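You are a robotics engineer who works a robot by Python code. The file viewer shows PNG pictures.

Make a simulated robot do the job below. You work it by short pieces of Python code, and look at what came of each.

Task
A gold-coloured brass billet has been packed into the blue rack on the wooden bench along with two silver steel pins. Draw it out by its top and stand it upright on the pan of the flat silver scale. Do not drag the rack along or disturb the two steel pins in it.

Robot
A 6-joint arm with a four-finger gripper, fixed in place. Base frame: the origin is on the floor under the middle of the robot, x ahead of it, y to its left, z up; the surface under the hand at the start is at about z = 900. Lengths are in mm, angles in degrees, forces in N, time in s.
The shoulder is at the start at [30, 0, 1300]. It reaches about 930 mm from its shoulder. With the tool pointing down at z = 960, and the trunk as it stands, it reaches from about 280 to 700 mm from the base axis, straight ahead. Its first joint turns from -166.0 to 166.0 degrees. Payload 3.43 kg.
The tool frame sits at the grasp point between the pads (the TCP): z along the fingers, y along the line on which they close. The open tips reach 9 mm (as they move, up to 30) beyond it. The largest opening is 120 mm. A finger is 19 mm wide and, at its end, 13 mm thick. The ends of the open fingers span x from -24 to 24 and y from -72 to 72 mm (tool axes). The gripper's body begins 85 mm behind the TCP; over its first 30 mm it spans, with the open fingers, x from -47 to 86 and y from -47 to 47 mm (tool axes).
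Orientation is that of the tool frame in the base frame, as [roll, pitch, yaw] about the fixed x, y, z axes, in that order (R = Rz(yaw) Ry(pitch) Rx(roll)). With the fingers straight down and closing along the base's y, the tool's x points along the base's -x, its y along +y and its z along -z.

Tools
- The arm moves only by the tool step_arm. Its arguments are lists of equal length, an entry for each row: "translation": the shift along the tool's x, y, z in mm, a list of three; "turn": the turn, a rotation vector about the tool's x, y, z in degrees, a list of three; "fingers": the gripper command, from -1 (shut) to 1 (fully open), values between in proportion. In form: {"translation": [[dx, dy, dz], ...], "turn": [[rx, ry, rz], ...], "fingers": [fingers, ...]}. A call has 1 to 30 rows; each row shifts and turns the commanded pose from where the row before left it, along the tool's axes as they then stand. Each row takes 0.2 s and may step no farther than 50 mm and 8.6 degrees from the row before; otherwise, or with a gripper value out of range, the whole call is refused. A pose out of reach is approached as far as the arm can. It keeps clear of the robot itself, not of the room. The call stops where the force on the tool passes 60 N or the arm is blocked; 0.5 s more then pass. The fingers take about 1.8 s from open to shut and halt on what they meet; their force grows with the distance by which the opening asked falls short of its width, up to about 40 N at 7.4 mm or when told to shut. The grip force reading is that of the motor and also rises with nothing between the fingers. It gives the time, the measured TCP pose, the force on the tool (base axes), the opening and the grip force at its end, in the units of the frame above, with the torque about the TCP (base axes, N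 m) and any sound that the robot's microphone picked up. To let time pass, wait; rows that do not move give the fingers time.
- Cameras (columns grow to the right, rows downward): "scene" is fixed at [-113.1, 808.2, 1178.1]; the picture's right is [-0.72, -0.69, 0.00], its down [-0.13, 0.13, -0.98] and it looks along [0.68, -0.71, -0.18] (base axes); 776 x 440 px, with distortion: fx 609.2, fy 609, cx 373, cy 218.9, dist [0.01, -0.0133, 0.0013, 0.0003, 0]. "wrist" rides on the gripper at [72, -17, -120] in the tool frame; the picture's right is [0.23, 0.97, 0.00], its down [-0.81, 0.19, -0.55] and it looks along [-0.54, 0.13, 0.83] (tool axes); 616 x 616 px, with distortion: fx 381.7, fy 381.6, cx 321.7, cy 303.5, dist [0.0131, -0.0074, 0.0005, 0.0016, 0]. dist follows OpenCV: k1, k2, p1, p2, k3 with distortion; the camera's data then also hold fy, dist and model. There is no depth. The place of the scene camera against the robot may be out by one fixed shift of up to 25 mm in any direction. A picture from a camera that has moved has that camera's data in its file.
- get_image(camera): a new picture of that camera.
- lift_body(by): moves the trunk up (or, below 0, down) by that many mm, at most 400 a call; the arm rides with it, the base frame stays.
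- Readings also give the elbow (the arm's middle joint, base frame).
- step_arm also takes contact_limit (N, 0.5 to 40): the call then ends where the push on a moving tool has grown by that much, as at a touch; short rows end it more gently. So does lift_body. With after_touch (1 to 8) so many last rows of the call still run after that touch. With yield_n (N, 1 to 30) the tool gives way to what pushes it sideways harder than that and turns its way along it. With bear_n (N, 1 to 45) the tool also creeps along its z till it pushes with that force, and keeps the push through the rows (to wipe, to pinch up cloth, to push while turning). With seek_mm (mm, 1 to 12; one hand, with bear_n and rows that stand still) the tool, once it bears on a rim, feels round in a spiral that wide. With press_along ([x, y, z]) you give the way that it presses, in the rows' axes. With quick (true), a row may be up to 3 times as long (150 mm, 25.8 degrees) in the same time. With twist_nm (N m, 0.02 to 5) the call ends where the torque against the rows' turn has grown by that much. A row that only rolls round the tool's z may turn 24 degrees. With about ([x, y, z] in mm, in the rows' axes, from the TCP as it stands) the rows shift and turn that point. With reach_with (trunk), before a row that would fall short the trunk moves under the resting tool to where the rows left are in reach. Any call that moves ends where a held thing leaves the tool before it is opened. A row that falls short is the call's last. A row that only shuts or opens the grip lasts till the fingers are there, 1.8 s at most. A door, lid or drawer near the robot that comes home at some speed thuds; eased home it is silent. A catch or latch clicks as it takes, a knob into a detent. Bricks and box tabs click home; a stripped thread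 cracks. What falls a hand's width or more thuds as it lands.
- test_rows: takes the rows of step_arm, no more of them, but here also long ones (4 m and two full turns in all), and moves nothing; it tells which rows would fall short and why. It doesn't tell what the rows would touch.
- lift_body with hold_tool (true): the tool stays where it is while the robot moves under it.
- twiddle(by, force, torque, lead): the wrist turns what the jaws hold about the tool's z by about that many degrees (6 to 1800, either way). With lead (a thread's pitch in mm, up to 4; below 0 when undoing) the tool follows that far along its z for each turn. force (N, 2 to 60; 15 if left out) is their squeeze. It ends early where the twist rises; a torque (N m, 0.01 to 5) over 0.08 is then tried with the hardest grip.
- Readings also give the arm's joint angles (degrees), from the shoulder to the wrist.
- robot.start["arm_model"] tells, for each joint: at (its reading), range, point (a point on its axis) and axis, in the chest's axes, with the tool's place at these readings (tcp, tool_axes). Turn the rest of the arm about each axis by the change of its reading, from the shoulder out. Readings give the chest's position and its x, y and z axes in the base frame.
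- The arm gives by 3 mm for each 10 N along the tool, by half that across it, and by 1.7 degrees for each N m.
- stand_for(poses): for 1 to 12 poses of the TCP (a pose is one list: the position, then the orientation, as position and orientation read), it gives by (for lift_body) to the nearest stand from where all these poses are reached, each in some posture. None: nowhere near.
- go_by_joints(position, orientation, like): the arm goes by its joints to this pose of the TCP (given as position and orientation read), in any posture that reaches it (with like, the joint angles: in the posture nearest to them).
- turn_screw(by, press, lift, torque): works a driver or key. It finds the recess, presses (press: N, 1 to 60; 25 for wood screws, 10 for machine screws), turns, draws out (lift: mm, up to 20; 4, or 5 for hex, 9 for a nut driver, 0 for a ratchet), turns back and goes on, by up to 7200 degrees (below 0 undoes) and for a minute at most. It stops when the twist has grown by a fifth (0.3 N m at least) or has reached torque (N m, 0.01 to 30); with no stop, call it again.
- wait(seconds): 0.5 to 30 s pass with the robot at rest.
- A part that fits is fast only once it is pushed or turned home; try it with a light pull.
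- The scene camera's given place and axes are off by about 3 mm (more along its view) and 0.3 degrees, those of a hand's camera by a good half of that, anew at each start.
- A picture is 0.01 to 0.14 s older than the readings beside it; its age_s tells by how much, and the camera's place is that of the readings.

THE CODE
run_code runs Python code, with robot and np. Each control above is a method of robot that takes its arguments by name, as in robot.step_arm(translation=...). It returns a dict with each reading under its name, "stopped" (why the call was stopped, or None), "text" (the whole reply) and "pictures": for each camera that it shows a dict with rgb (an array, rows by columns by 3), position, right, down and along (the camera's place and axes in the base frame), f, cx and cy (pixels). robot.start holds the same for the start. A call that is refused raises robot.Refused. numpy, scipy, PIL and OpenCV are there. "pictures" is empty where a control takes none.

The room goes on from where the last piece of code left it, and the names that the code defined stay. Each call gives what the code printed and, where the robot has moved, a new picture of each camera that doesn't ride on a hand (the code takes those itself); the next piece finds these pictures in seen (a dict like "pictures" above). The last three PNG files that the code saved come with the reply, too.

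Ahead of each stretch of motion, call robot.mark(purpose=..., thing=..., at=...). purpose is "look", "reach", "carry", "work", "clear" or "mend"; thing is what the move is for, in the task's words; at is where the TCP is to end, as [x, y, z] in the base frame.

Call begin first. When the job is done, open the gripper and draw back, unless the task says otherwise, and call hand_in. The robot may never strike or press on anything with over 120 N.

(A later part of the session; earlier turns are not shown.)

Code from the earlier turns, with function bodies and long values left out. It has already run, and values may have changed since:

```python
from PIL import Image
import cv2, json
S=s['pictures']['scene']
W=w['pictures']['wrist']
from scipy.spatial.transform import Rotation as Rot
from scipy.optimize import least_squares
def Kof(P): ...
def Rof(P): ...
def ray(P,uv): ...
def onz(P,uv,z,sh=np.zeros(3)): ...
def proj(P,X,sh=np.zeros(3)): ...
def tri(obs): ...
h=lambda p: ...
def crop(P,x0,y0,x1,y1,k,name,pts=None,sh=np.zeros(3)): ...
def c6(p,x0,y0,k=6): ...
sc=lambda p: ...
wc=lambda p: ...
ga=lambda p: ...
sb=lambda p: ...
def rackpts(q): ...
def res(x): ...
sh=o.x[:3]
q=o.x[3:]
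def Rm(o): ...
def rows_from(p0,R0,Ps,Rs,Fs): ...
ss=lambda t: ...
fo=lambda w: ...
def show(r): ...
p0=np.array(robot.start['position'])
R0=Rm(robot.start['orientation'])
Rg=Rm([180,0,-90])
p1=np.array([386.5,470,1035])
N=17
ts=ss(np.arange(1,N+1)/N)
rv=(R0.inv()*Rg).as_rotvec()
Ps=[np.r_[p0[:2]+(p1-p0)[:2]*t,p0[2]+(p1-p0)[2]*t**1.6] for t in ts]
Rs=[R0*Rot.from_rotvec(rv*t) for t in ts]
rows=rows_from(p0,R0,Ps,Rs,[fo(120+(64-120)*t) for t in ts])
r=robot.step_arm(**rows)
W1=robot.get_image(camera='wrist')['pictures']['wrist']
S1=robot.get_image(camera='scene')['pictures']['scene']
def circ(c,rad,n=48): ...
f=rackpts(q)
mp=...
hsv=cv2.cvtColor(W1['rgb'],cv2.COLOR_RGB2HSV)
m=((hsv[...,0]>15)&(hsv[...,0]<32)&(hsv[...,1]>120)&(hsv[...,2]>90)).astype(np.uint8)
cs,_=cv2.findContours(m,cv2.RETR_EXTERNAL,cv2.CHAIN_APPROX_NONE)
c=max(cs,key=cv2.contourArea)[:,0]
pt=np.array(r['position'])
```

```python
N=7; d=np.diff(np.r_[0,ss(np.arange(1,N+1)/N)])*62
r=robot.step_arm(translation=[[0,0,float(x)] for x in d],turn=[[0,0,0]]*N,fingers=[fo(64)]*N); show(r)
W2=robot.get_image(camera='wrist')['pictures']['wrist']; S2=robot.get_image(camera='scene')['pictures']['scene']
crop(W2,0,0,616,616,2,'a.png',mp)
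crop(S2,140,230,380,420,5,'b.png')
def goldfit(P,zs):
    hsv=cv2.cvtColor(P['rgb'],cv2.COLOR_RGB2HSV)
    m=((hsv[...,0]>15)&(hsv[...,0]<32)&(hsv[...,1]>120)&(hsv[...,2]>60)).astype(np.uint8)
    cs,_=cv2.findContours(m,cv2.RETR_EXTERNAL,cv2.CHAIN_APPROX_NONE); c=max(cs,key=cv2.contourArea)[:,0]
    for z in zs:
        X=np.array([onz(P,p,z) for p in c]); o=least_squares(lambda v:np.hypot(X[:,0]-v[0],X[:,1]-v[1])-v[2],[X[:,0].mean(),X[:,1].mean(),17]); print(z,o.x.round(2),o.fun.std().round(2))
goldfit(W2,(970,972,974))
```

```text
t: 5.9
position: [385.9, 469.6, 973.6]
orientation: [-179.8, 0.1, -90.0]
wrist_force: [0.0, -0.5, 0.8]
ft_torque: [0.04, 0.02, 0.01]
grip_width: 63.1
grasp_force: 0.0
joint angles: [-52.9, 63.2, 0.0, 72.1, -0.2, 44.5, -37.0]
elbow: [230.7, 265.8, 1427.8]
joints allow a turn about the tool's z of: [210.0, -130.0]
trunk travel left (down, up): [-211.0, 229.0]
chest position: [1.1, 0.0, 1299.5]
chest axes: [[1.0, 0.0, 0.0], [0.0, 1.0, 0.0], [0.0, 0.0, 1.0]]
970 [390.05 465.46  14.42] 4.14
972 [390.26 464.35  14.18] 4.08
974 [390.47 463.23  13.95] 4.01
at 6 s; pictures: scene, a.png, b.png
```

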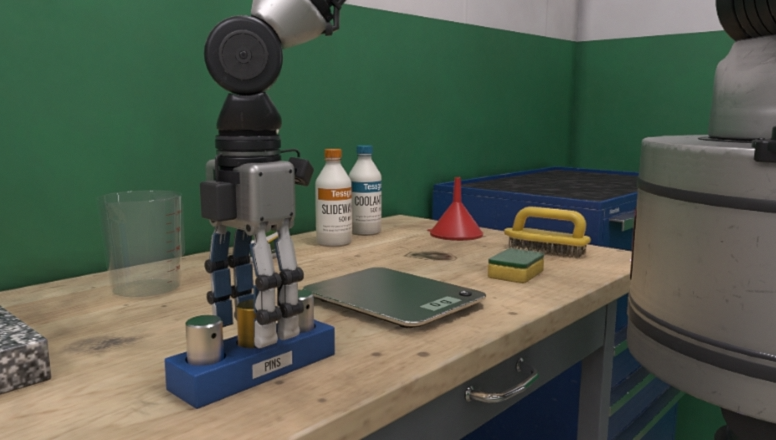

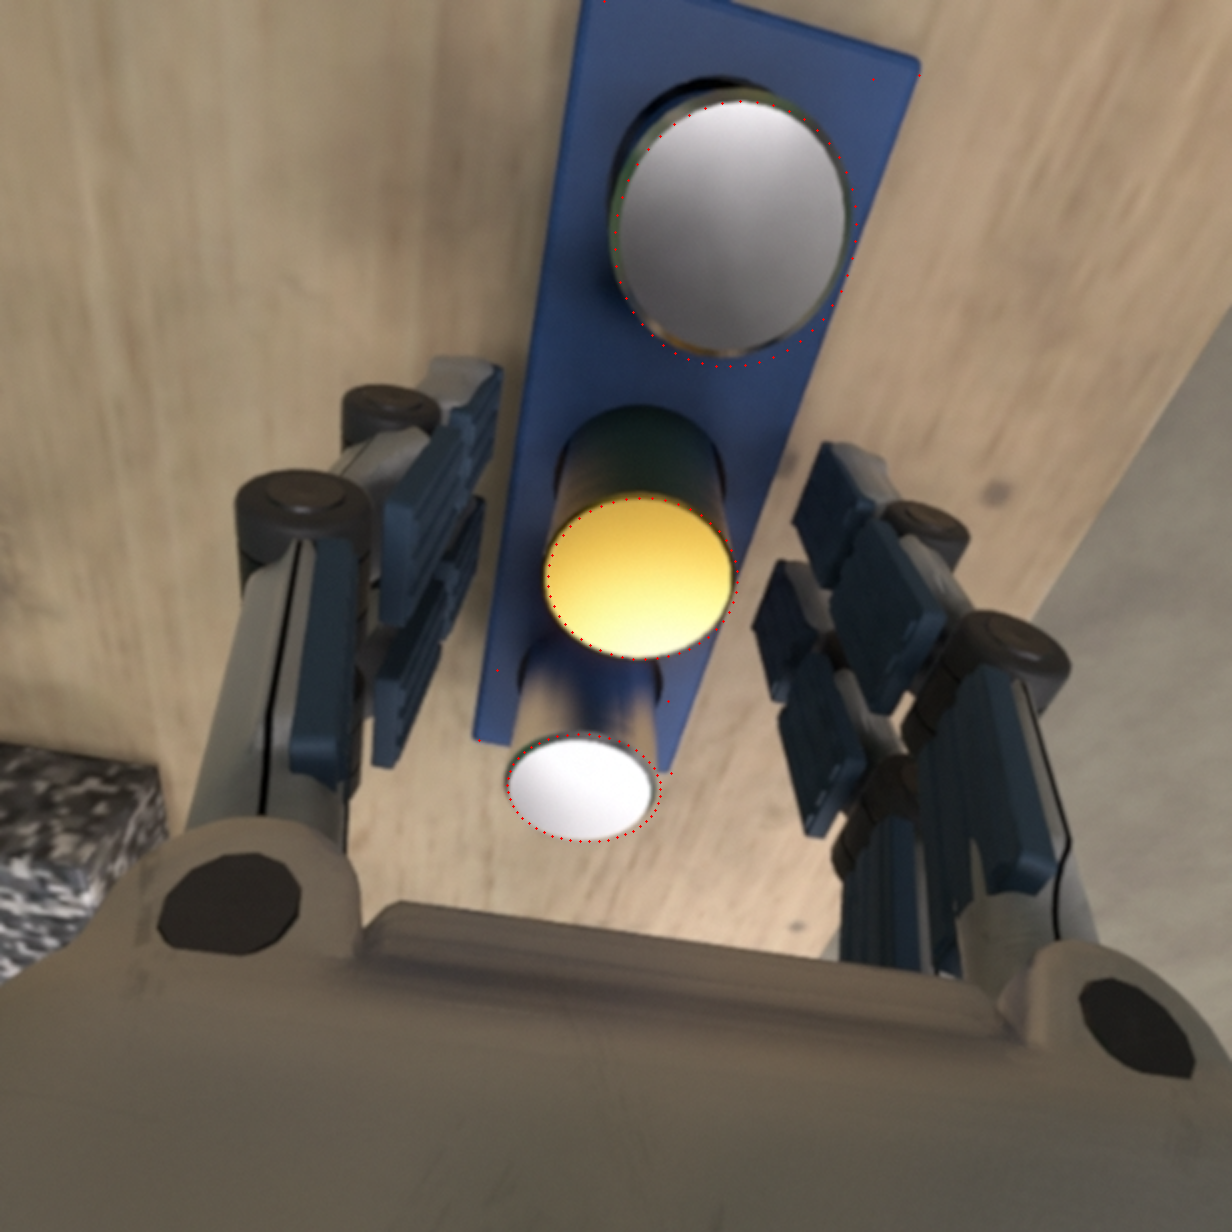

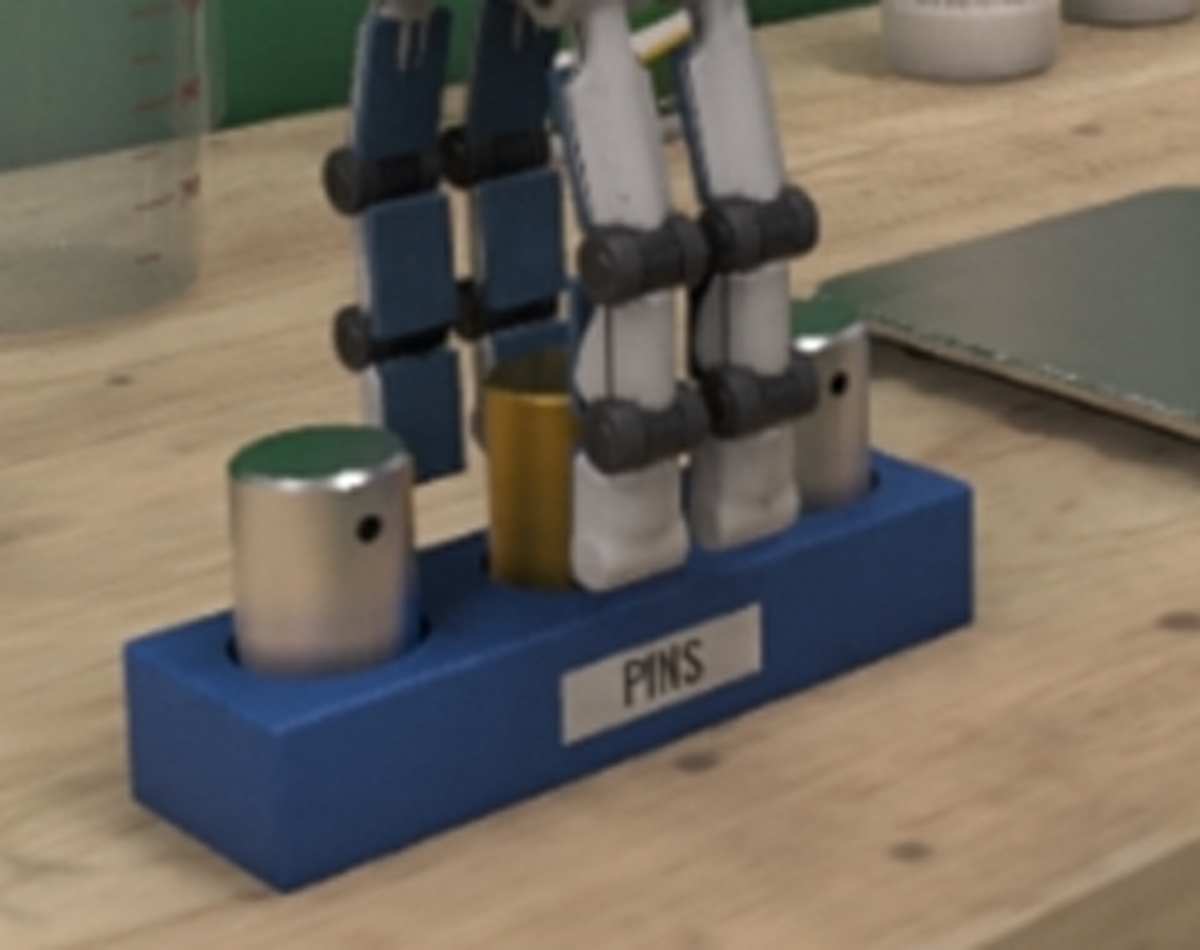

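```python
r=robot.step_arm(translation=[[0,0,0]],turn=[[0,0,0]],fingers=[fo(22)]); show(r)
W3=robot.get_image(camera='wrist')['pictures']['wrist']; S3=robot.get_image(camera='scene')['pictures']['scene']
crop(W3,0,0,616,616,2,'a.png',mp)
crop(S3,140,230,380,420,5,'b.png')
```

```text
t: 7.0
position: [385.9, 469.7, 973.7]
orientation: [-179.8, 0.1, -90.0]
wrist_force: [0.0, 0.4, 1.0]
mean force: [0.08, 0.17, 0.22]
ft_torque: [-0.03, -0.01, 0.0]
grip_width: 33.4
grasp_force: 39.9
joint angles: [-52.9, 63.2, 0.0, 72.1, -0.2, 44.4, -37.0]
elbow: [231.5, 265.1, 1425.8]
joints allow a turn about the tool's z of: [210.0, -130.0]
trunk travel left (down, up): [-211.0, 229.0]
chest position: [1.2, 0.0, 1299.5]
chest axes: [[1.0, 0.0, 0.0], [0.0, 1.0, 0.0], [0.0, 0.0, 1.0]]
at 7 s; pictures: scene, a.png, b.png
```

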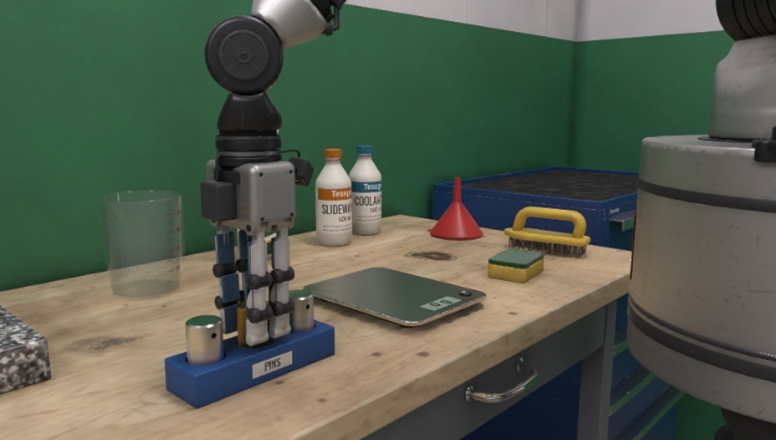

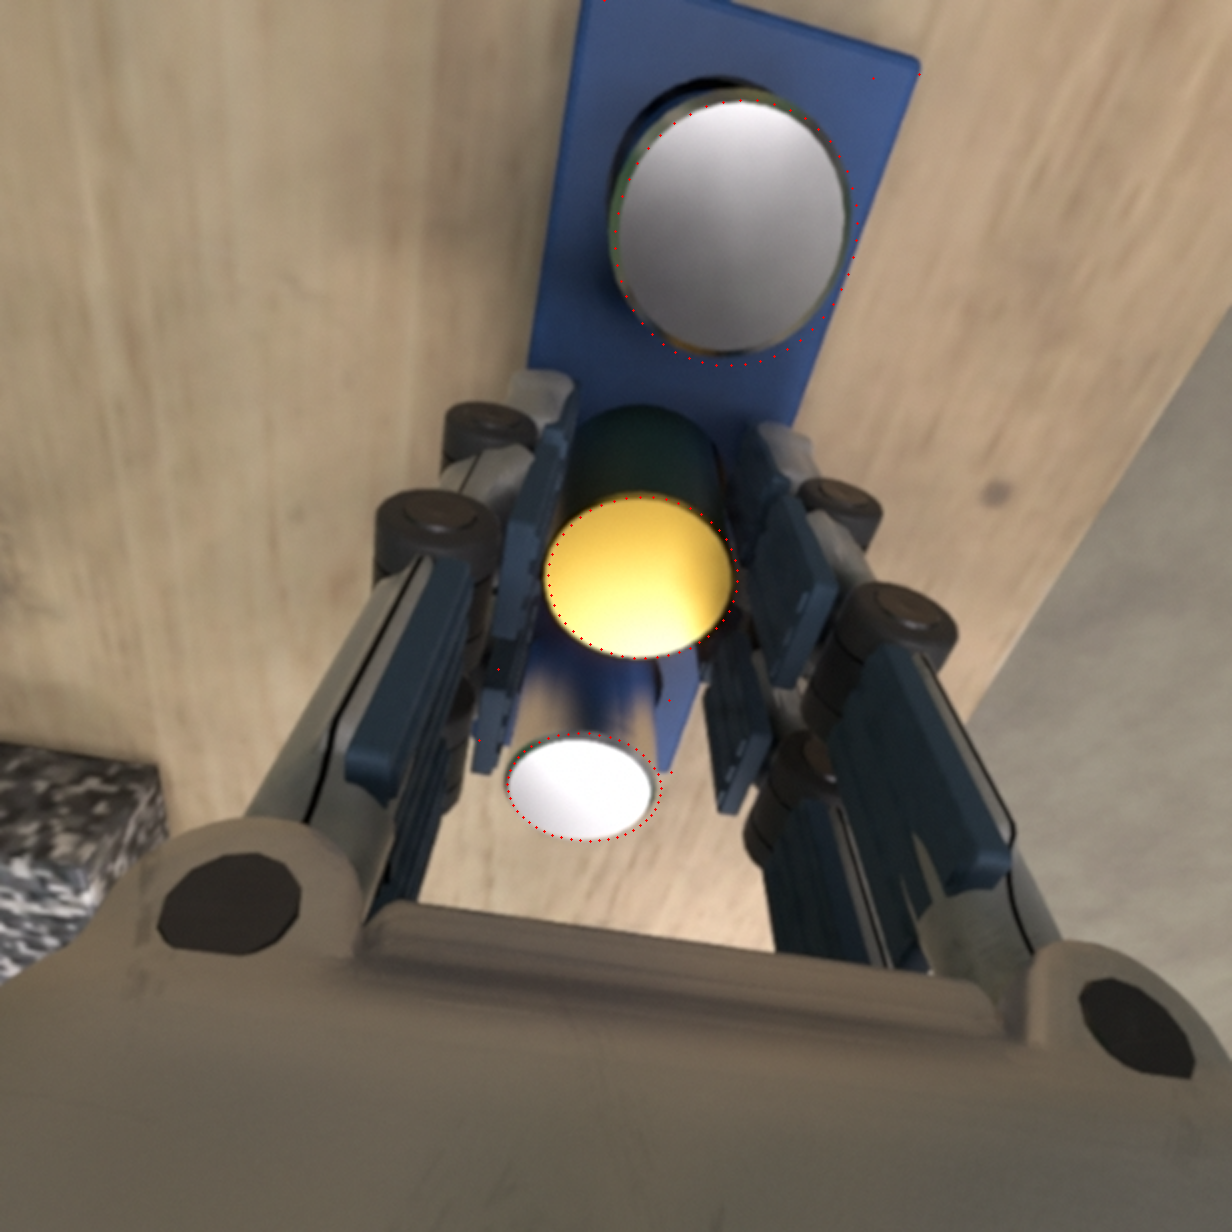

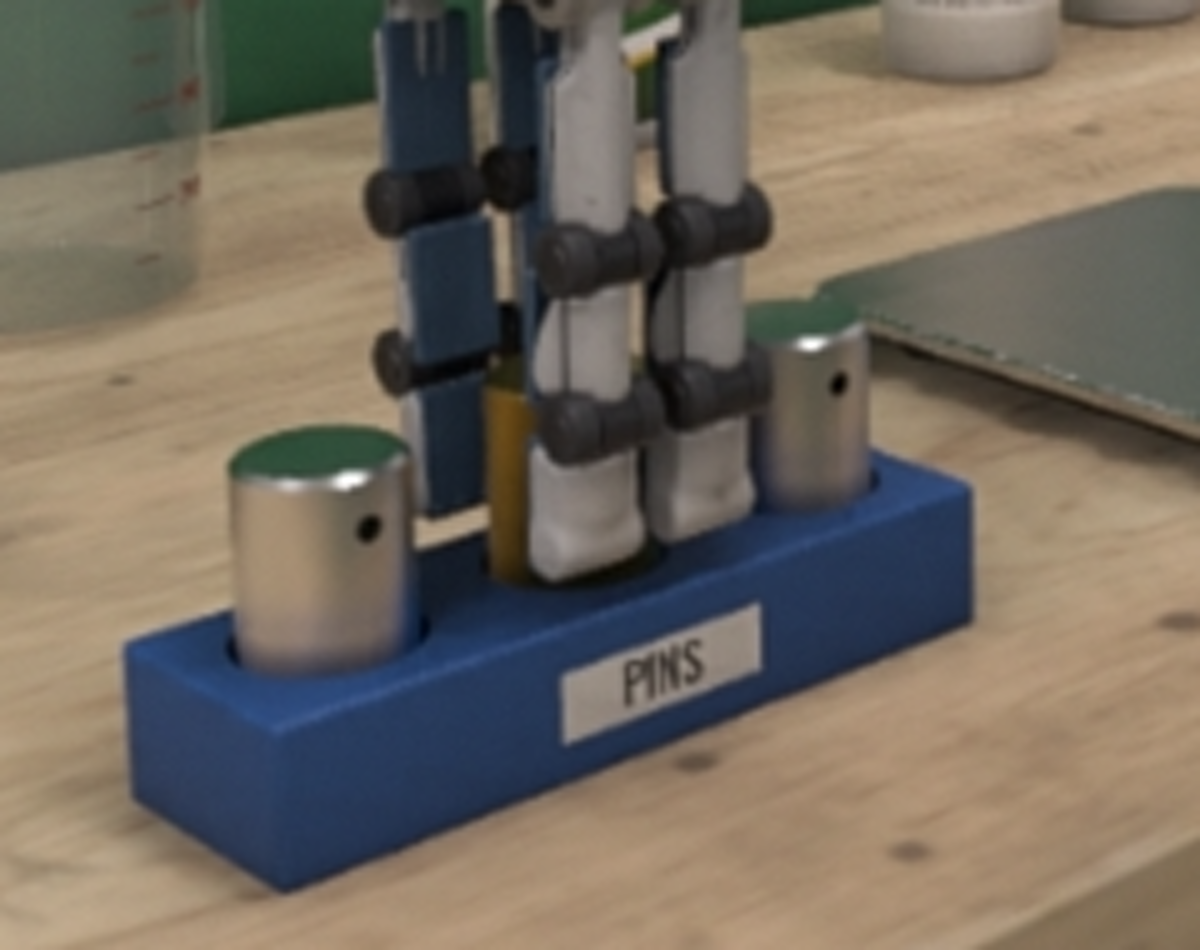

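```python
G=fo(22); pg=np.array(r['position'])
robot.mark(purpose='work',thing='brass billet',at=(pg+[0,0,42]).tolist())
Rc=Rm(r['orientation'])
zs=np.cumsum([3,4,5,5,5,5,5,5,5])
rows=rows_from(pg,Rc,[pg+[0,0,z] for z in zs],[Rc]*len(zs),[G]*len(zs))
r=robot.step_arm(**rows,contact_limit=11); show(r)
W4=robot.get_image(camera='wrist')['pictures']['wrist']; S4=robot.get_image(camera='scene')['pictures']['scene']
crop(W4,0,0,616,616,2,'a.png',mp)
crop(S4,140,230,380,420,5,'b.png')
```

```text
t: 9.2
position: [386.4, 470.9, 1014.0]
orientation: [-179.8, 0.1, -90.0]
wrist_force: [-0.6, -0.8, -6.3]
ft_torque: [-0.01, -0.04, 0.0]
grip_width: 33.4
grasp_force: 39.6
joint angles: [-53.0, 58.7, 0.0, 73.2, -0.2, 47.9, -36.9]
elbow: [222.3, 253.7, 1452.8]
joints allow a turn about the tool's z of: [210.0, -130.0]
trunk travel left (down, up): [-211.0, 229.0]
chest position: [1.4, 0.3, 1299.5]
chest axes: [[1.0, 0.0, -0.0002], [0.0, 1.0, -0.0002], [0.0002, 0.0002, 1.0]]
at 9 s; pictures: scene, a.png, b.png
```

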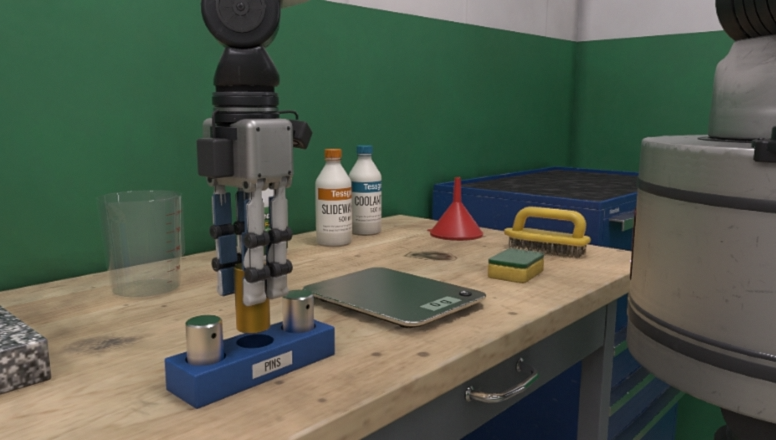

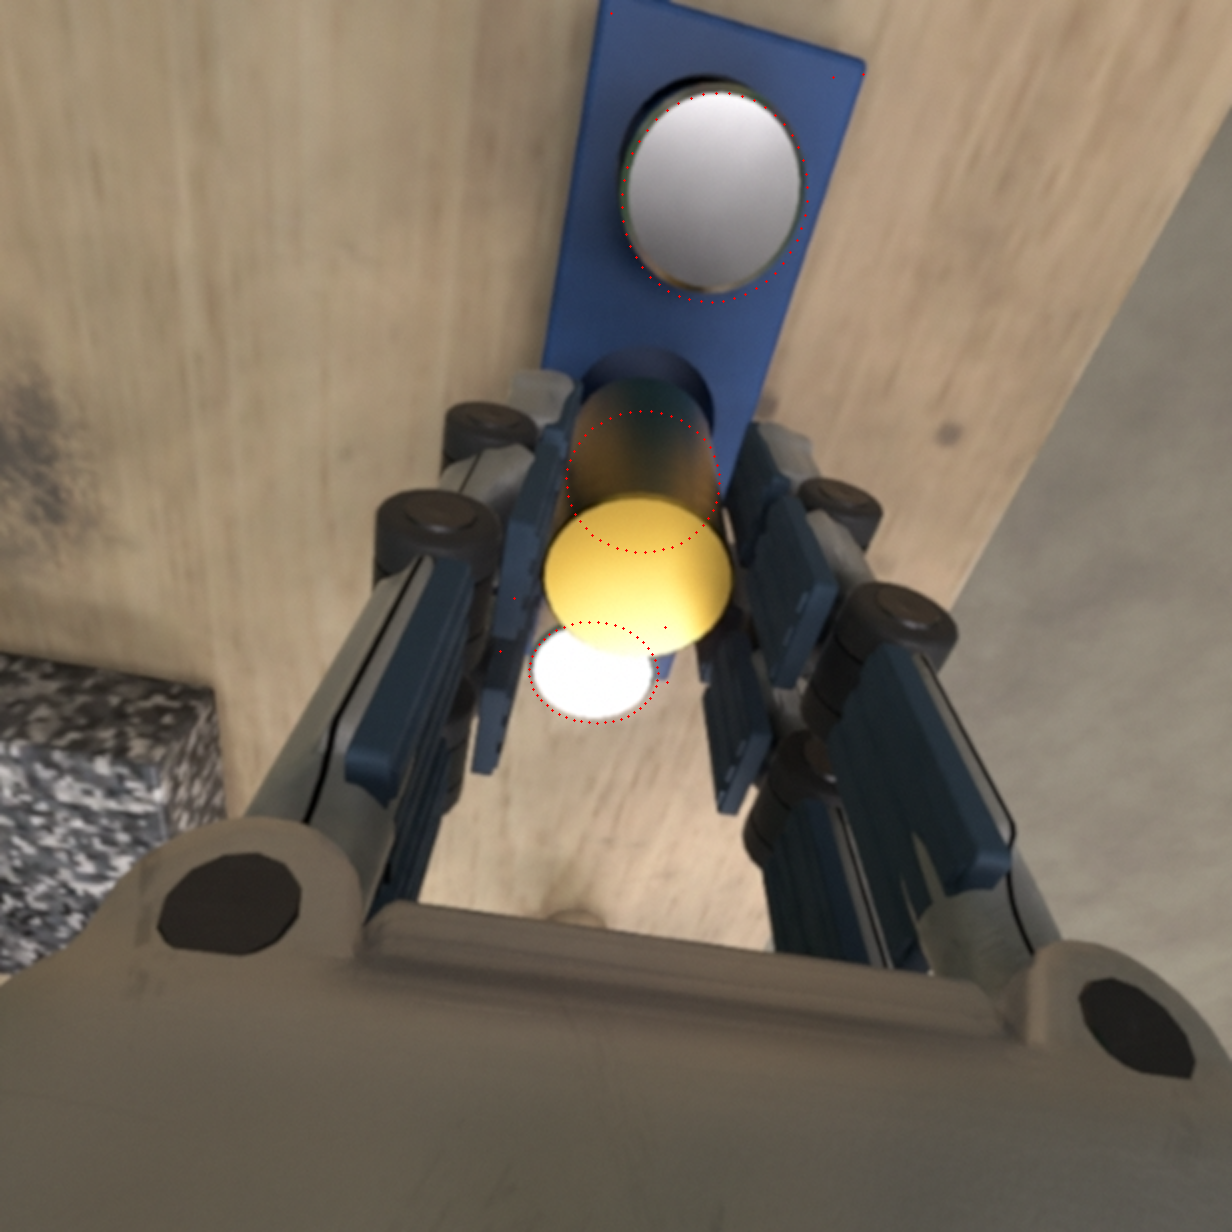

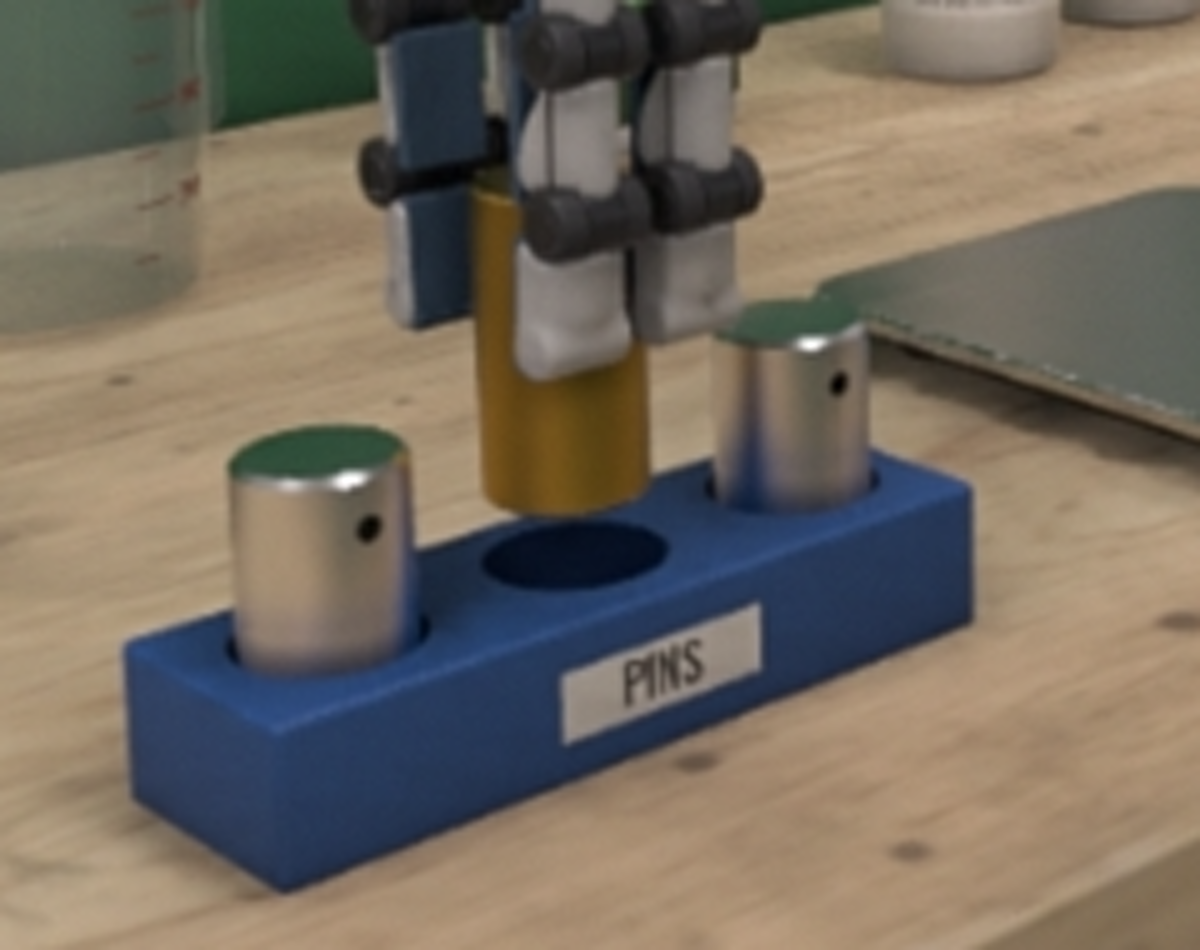

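```python
p0=np.array(r['position']); Rc=Rm(r['orientation'])
pe=np.array([438,199,997.])
from scipy.interpolate import BSpline
C=np.array([p0,p0+[0,0,35],[p0[0],p0[1]-3,1070],[398,400,1072],[425,270,1060],[438,199,1040],pe])
k=3; kn=np.r_[[0]*k,np.linspace(0,1,len(C)-k+1),[1]*k]
cur=BSpline(kn,C,k)(np.linspace(0,1,600)); L=np.r_[0,np.cumsum(np.linalg.norm(np.diff(cur,axis=0),axis=1))]
gap=np.hypot(np.maximum(np.hypot(cur[:,0]-386.3,cur[:,1]-411.5)-35,0),np.maximum(cur[:,2]-68-971,0)); print('least gap',gap.min(),L[-1])
N=20; s_=ss(np.arange(1,N+1)/N)*L[-1]
Ps=np.stack([np.interp(s_,L,cur[:,i]) for i in range(3)],1)
rows=rows_from(p0,Rc,Ps,[Rc]*N,[G]*N)
assert gap.min()>18
robot.mark(purpose='carry',thing='brass billet',at=[438,199,985])
r=robot.step_arm(**rows); show(r)
W5=robot.get_image(camera='wrist')['pictures']['wrist']; S5=robot.get_image(camera='scene')['pictures']['scene']
p=np.array(r['position'])
mp2=np.vstack([circ([p[0],p[1],917.3],17.5),circ(p-[0,0,67.5],17.5)])
crop(W5,0,0,616,616,2,'a.png')
crop(S5,290,200,500,340,6,'b.png',mp2,sh)
```

```text
least gap 23.700700925522302 351.88733258507966
t: 13.6
position: [439.0, 200.4, 996.5]
orientation: [179.9, -0.2, -90.0]
wrist_force: [0.5, -0.7, -5.5]
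ft_torque: [-0.04, 0.0, -0.02]
grip_width: 33.4
grasp_force: 39.8
joint angles: [-26.1, 45.5, 0.0, 108.3, -0.3, 26.4, -63.6]
elbow: [279.8, 123.2, 1521.2]
joints allow a turn about the tool's z of: [230.0, -110.0]
trunk travel left (down, up): [-211.0, 229.0]
chest position: [1.5, 0.2, 1299.5]
chest axes: [[1.0, 0.0, -0.0002], [0.0, 1.0, -0.0001], [0.0002, 0.0001, 1.0]]
at 14 s; pictures: scene, a.png, b.png
```

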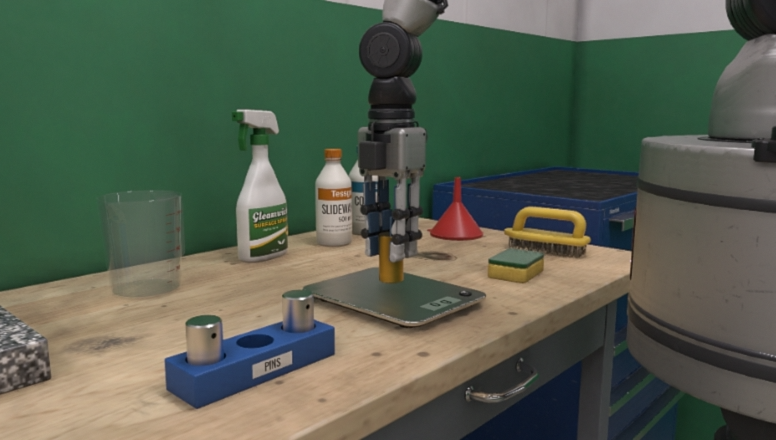

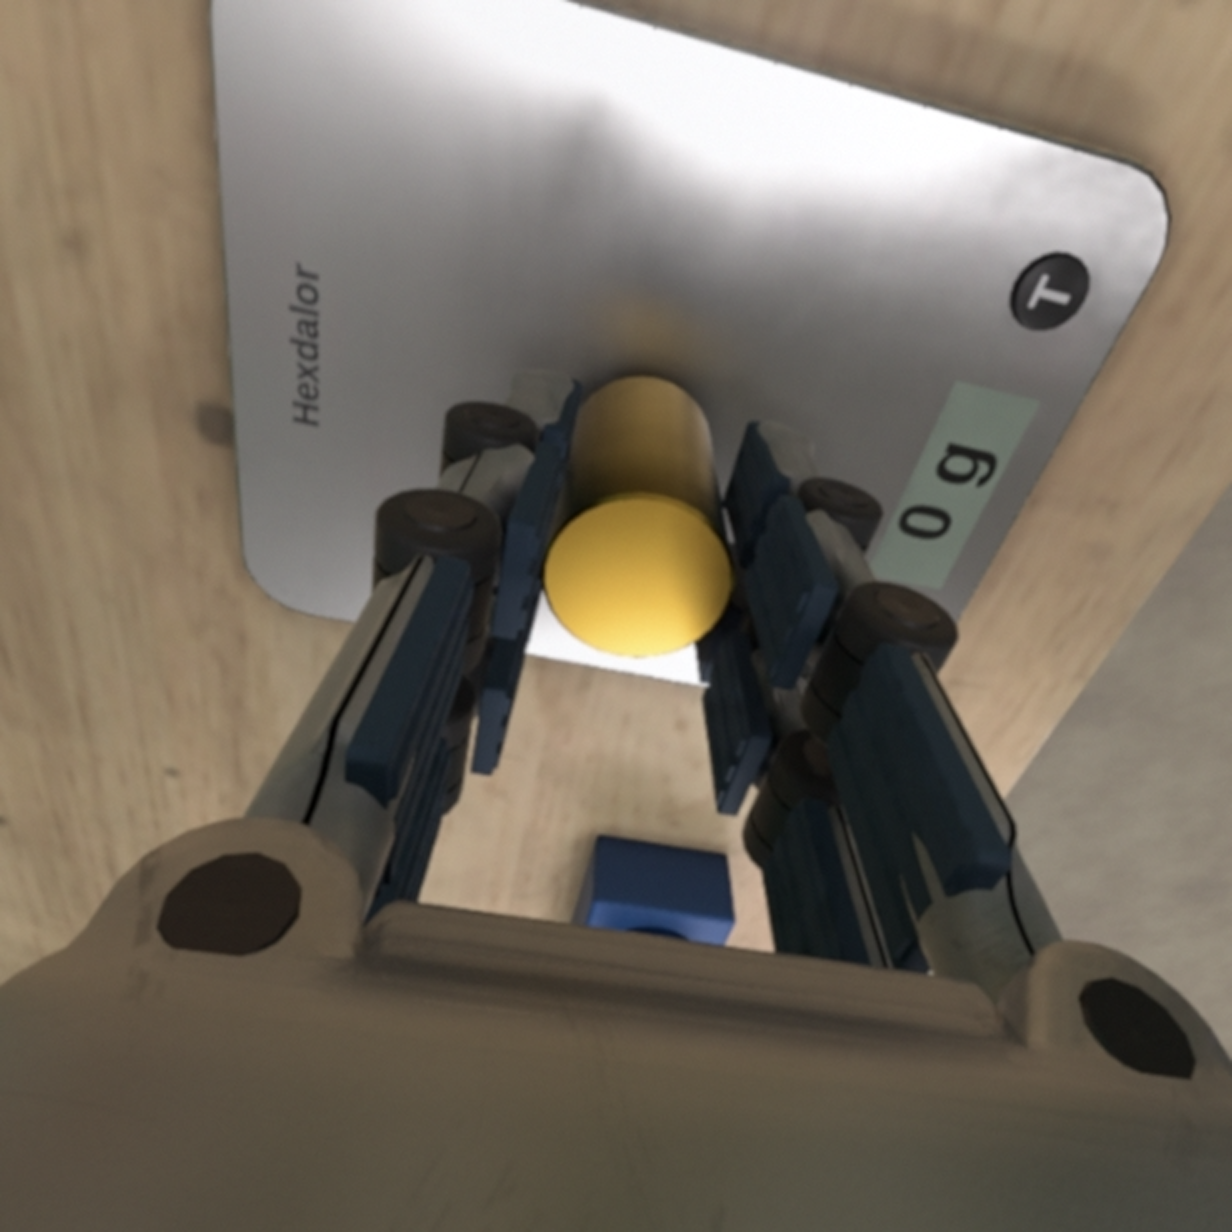

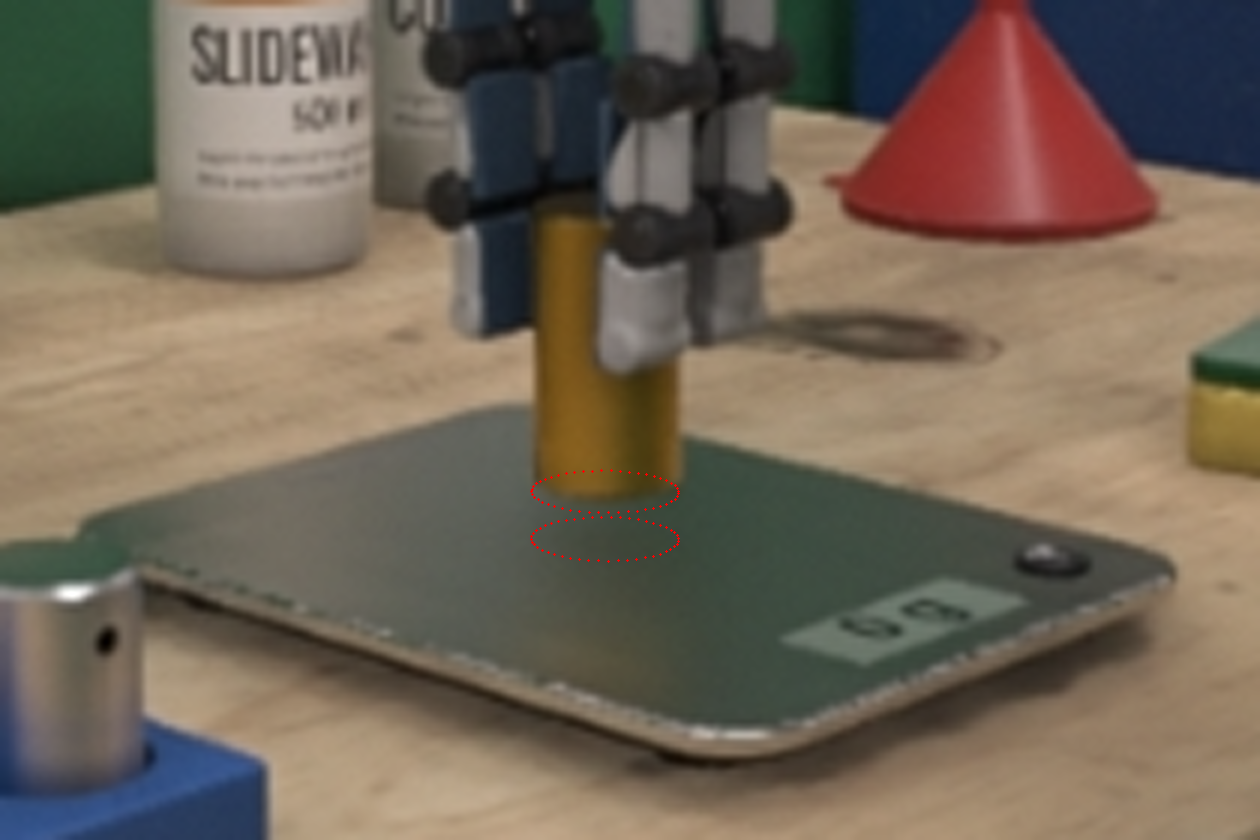

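```python
d=[4,4,3,2,1.5,1.5,1.5,1.5,1.5,1.5]
r=robot.step_arm(translation=[[0,0,x] for x in d],turn=[[0,0,0]]*len(d),fingers=[G]*len(d),contact_limit=4); show(r)
W6=robot.get_image(camera='wrist')['pictures']['wrist']; S6=robot.get_image(camera='scene')['pictures']['scene']
crop(W6,0,0,616,616,2,'a.png')
crop(S6,290,200,500,340,6,'b.png')
```

```text
t: 15.8
position: [438.5, 198.8, 983.2]
orientation: [179.9, -0.2, -90.0]
wrist_force: [-1.0, -0.4, -5.1]
ft_torque: [0.0, 0.02, -0.01]
grip_width: 33.4
grasp_force: 39.8
joint angles: [-26.1, 47.4, 0.0, 108.0, -0.3, 24.8, -63.7]
elbow: [286.3, 125.5, 1511.4]
joints allow a turn about the tool's z of: [230.0, -110.0]
trunk travel left (down, up): [-211.0, 229.0]
chest position: [1.3, 0.1, 1299.4]
chest axes: [[1.0, 0.0, -0.0001], [0.0, 1.0, 0.0], [0.0001, 0.0, 1.0]]
stopped in row 9: the force on the tool changed by as much as was asked; the commanded pose now lies on the row's line, as far along as the tool got
at 16 s; pictures: scene, a.png, b.png
```

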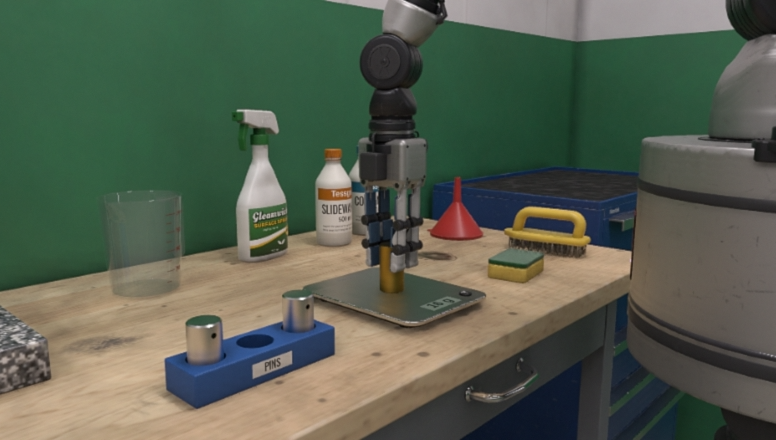

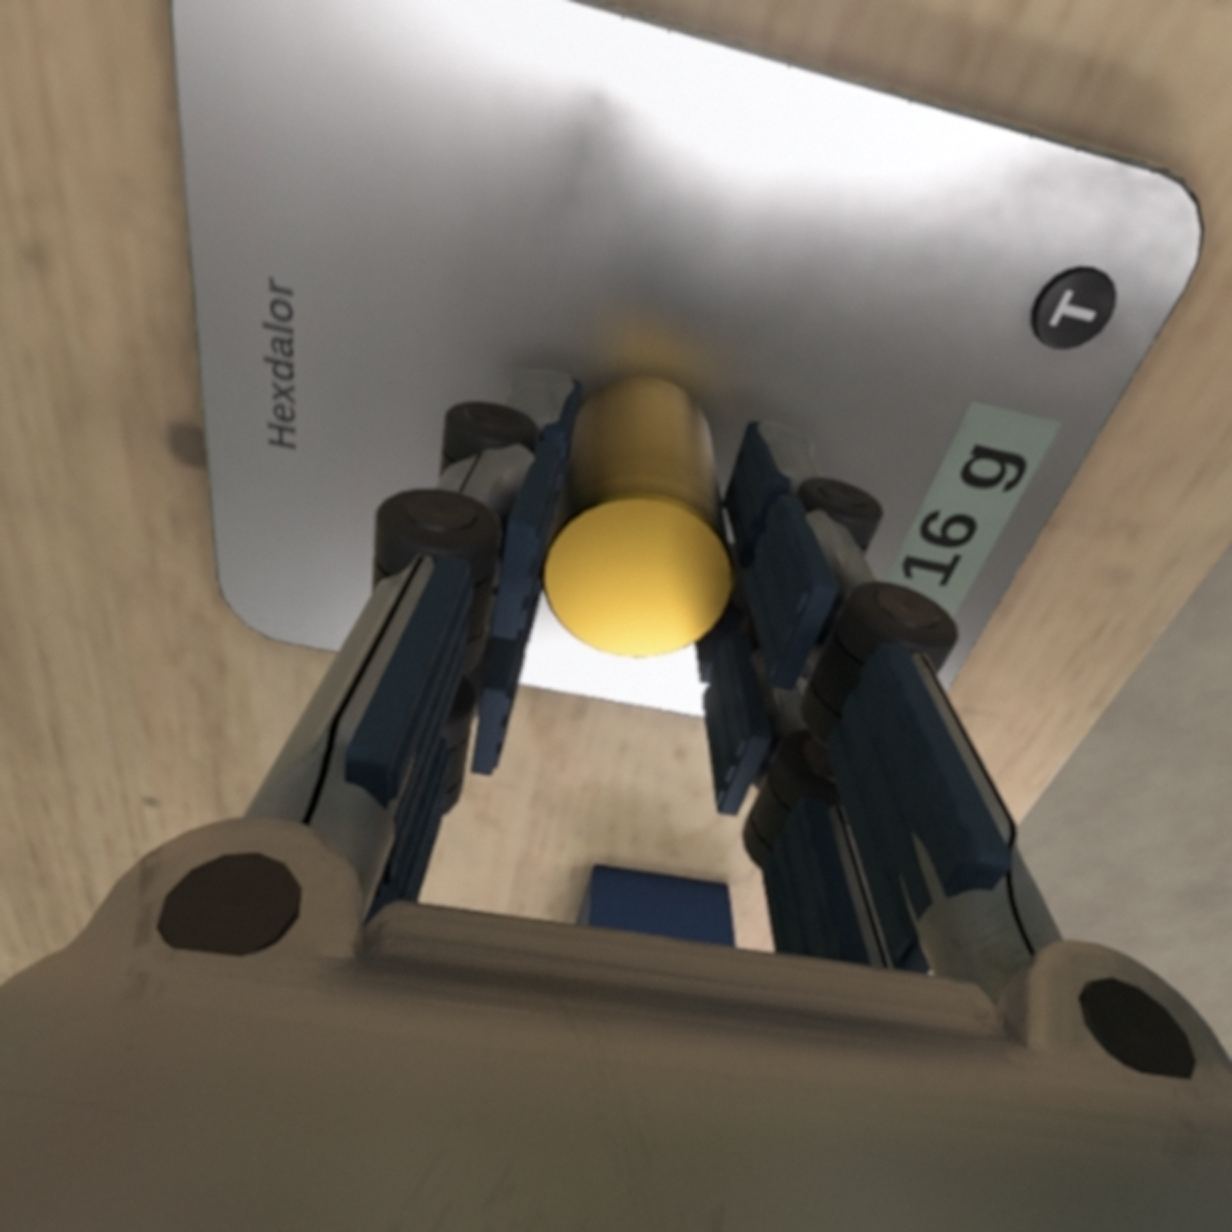

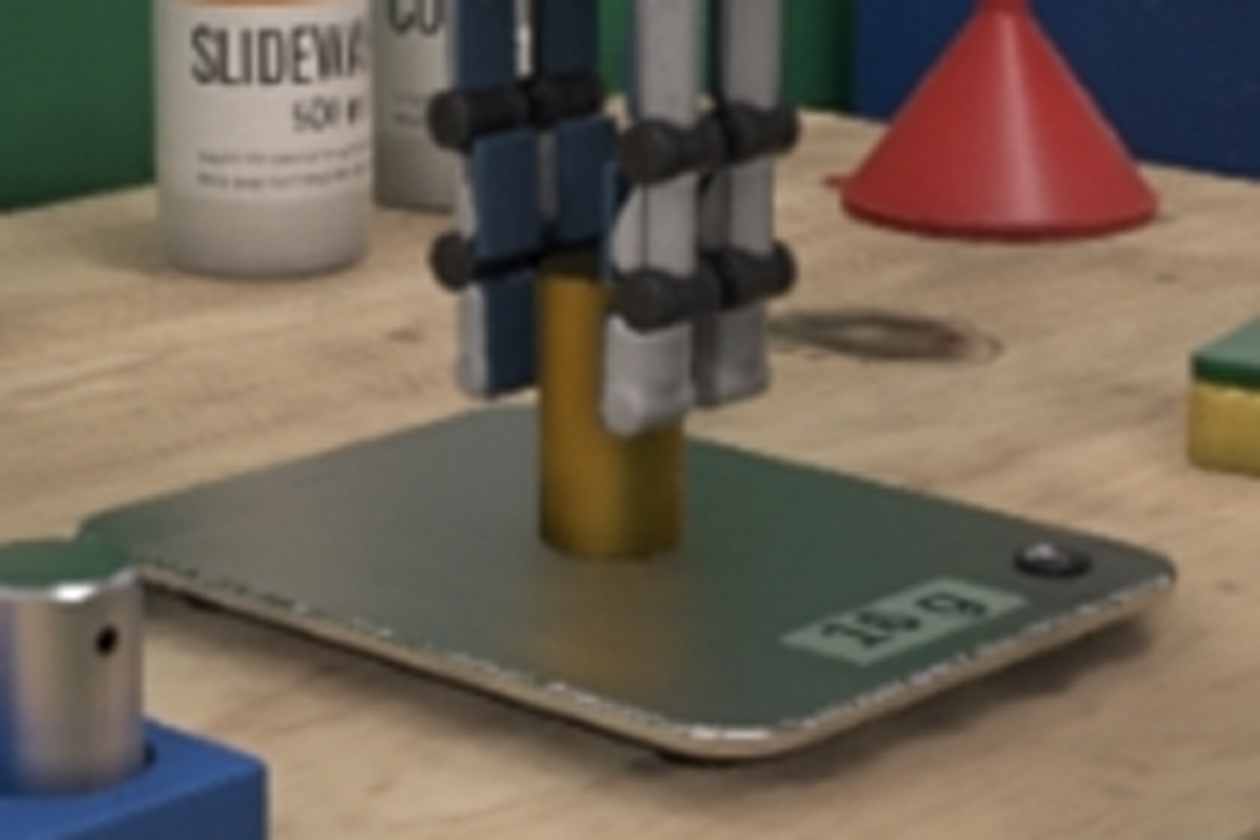

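```python
robot.mark(purpose='clear',thing='brass billet',at=[438.5,199,1092])
r=robot.step_arm(translation=[[0,0,1.2],[0,0,0]],turn=[[0,0,0]]*2,fingers=[G,fo(66)]); show(r)
assert r['grip_width']>55
N=8; t=ss(np.arange(1,N+1)/N); d=np.diff(np.r_[0,t])*110
r=robot.step_arm(translation=[[0,0,-float(x)] for x in d],turn=[[0,0,0]]*N,fingers=[float(min(1,fo(66+54*x))) for x in np.arange(1,N+1)/N]); show(r)
W7=robot.get_image(camera='wrist')['pictures']['wrist']; S7=robot.get_image(camera='scene')['pictures']['scene']
crop(W7,0,0,616,616,2,'a.png')
crop(S7,140,170,500,420,4,'b.png')
df=np.abs(cv2.GaussianBlur(S7['rgb'],(3,3),0).astype(int)-cv2.GaussianBlur(S['rgb'],(3,3),0).astype(int))
Image.fromarray(np.clip(df*4,0,255).astype(np.uint8)).resize((1552,880)).save('c.png')
```

```text
t: 16.9
position: [437.9, 199.1, 982.4]
orientation: [179.9, -0.2, -90.0]
wrist_force: [0.0, -0.5, 0.1]
ft_torque: [0.0, -0.01, 0.03]
grip_width: 66.0
grasp_force: 0.0
joint angles: [-26.1, 47.6, 0.0, 107.8, -0.3, 24.7, -63.7]
elbow: [284.3, 126.6, 1510.8]
joints allow a turn about the tool's z of: [230.0, -110.0]
trunk travel left (down, up): [-211.0, 229.0]
chest position: [1.2, 0.0, 1299.5]
chest axes: [[1.0, 0.0, 0.0], [0.0, 1.0, 0.0], [0.0, 0.0, 1.0]]
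t: 19.0
position: [439.1, 199.4, 1091.3]
orientation: [-179.8, -0.1, -90.1]
wrist_force: [0.2, 0.5, 0.0]
ft_torque: [0.03, 0.01, -0.05]
grip_width: 119.9
grasp_force: 0.1
joint angles: [-25.9, 33.3, 0.0, 109.0, -0.2, 37.6, -63.9]
elbow: [232.1, 98.1, 1575.2]
joints allow a turn about the tool's z of: [230.0, -100.0]
trunk travel left (down, up): [-211.0, 229.0]
chest position: [1.3, 0.0, 1299.5]
chest axes: [[1.0, 0.0, -0.0001], [0.0, 1.0, 0.0], [0.0001, 0.0, 1.0]]
at 19 s; pictures: scene, a.png, b.png, c.png
```

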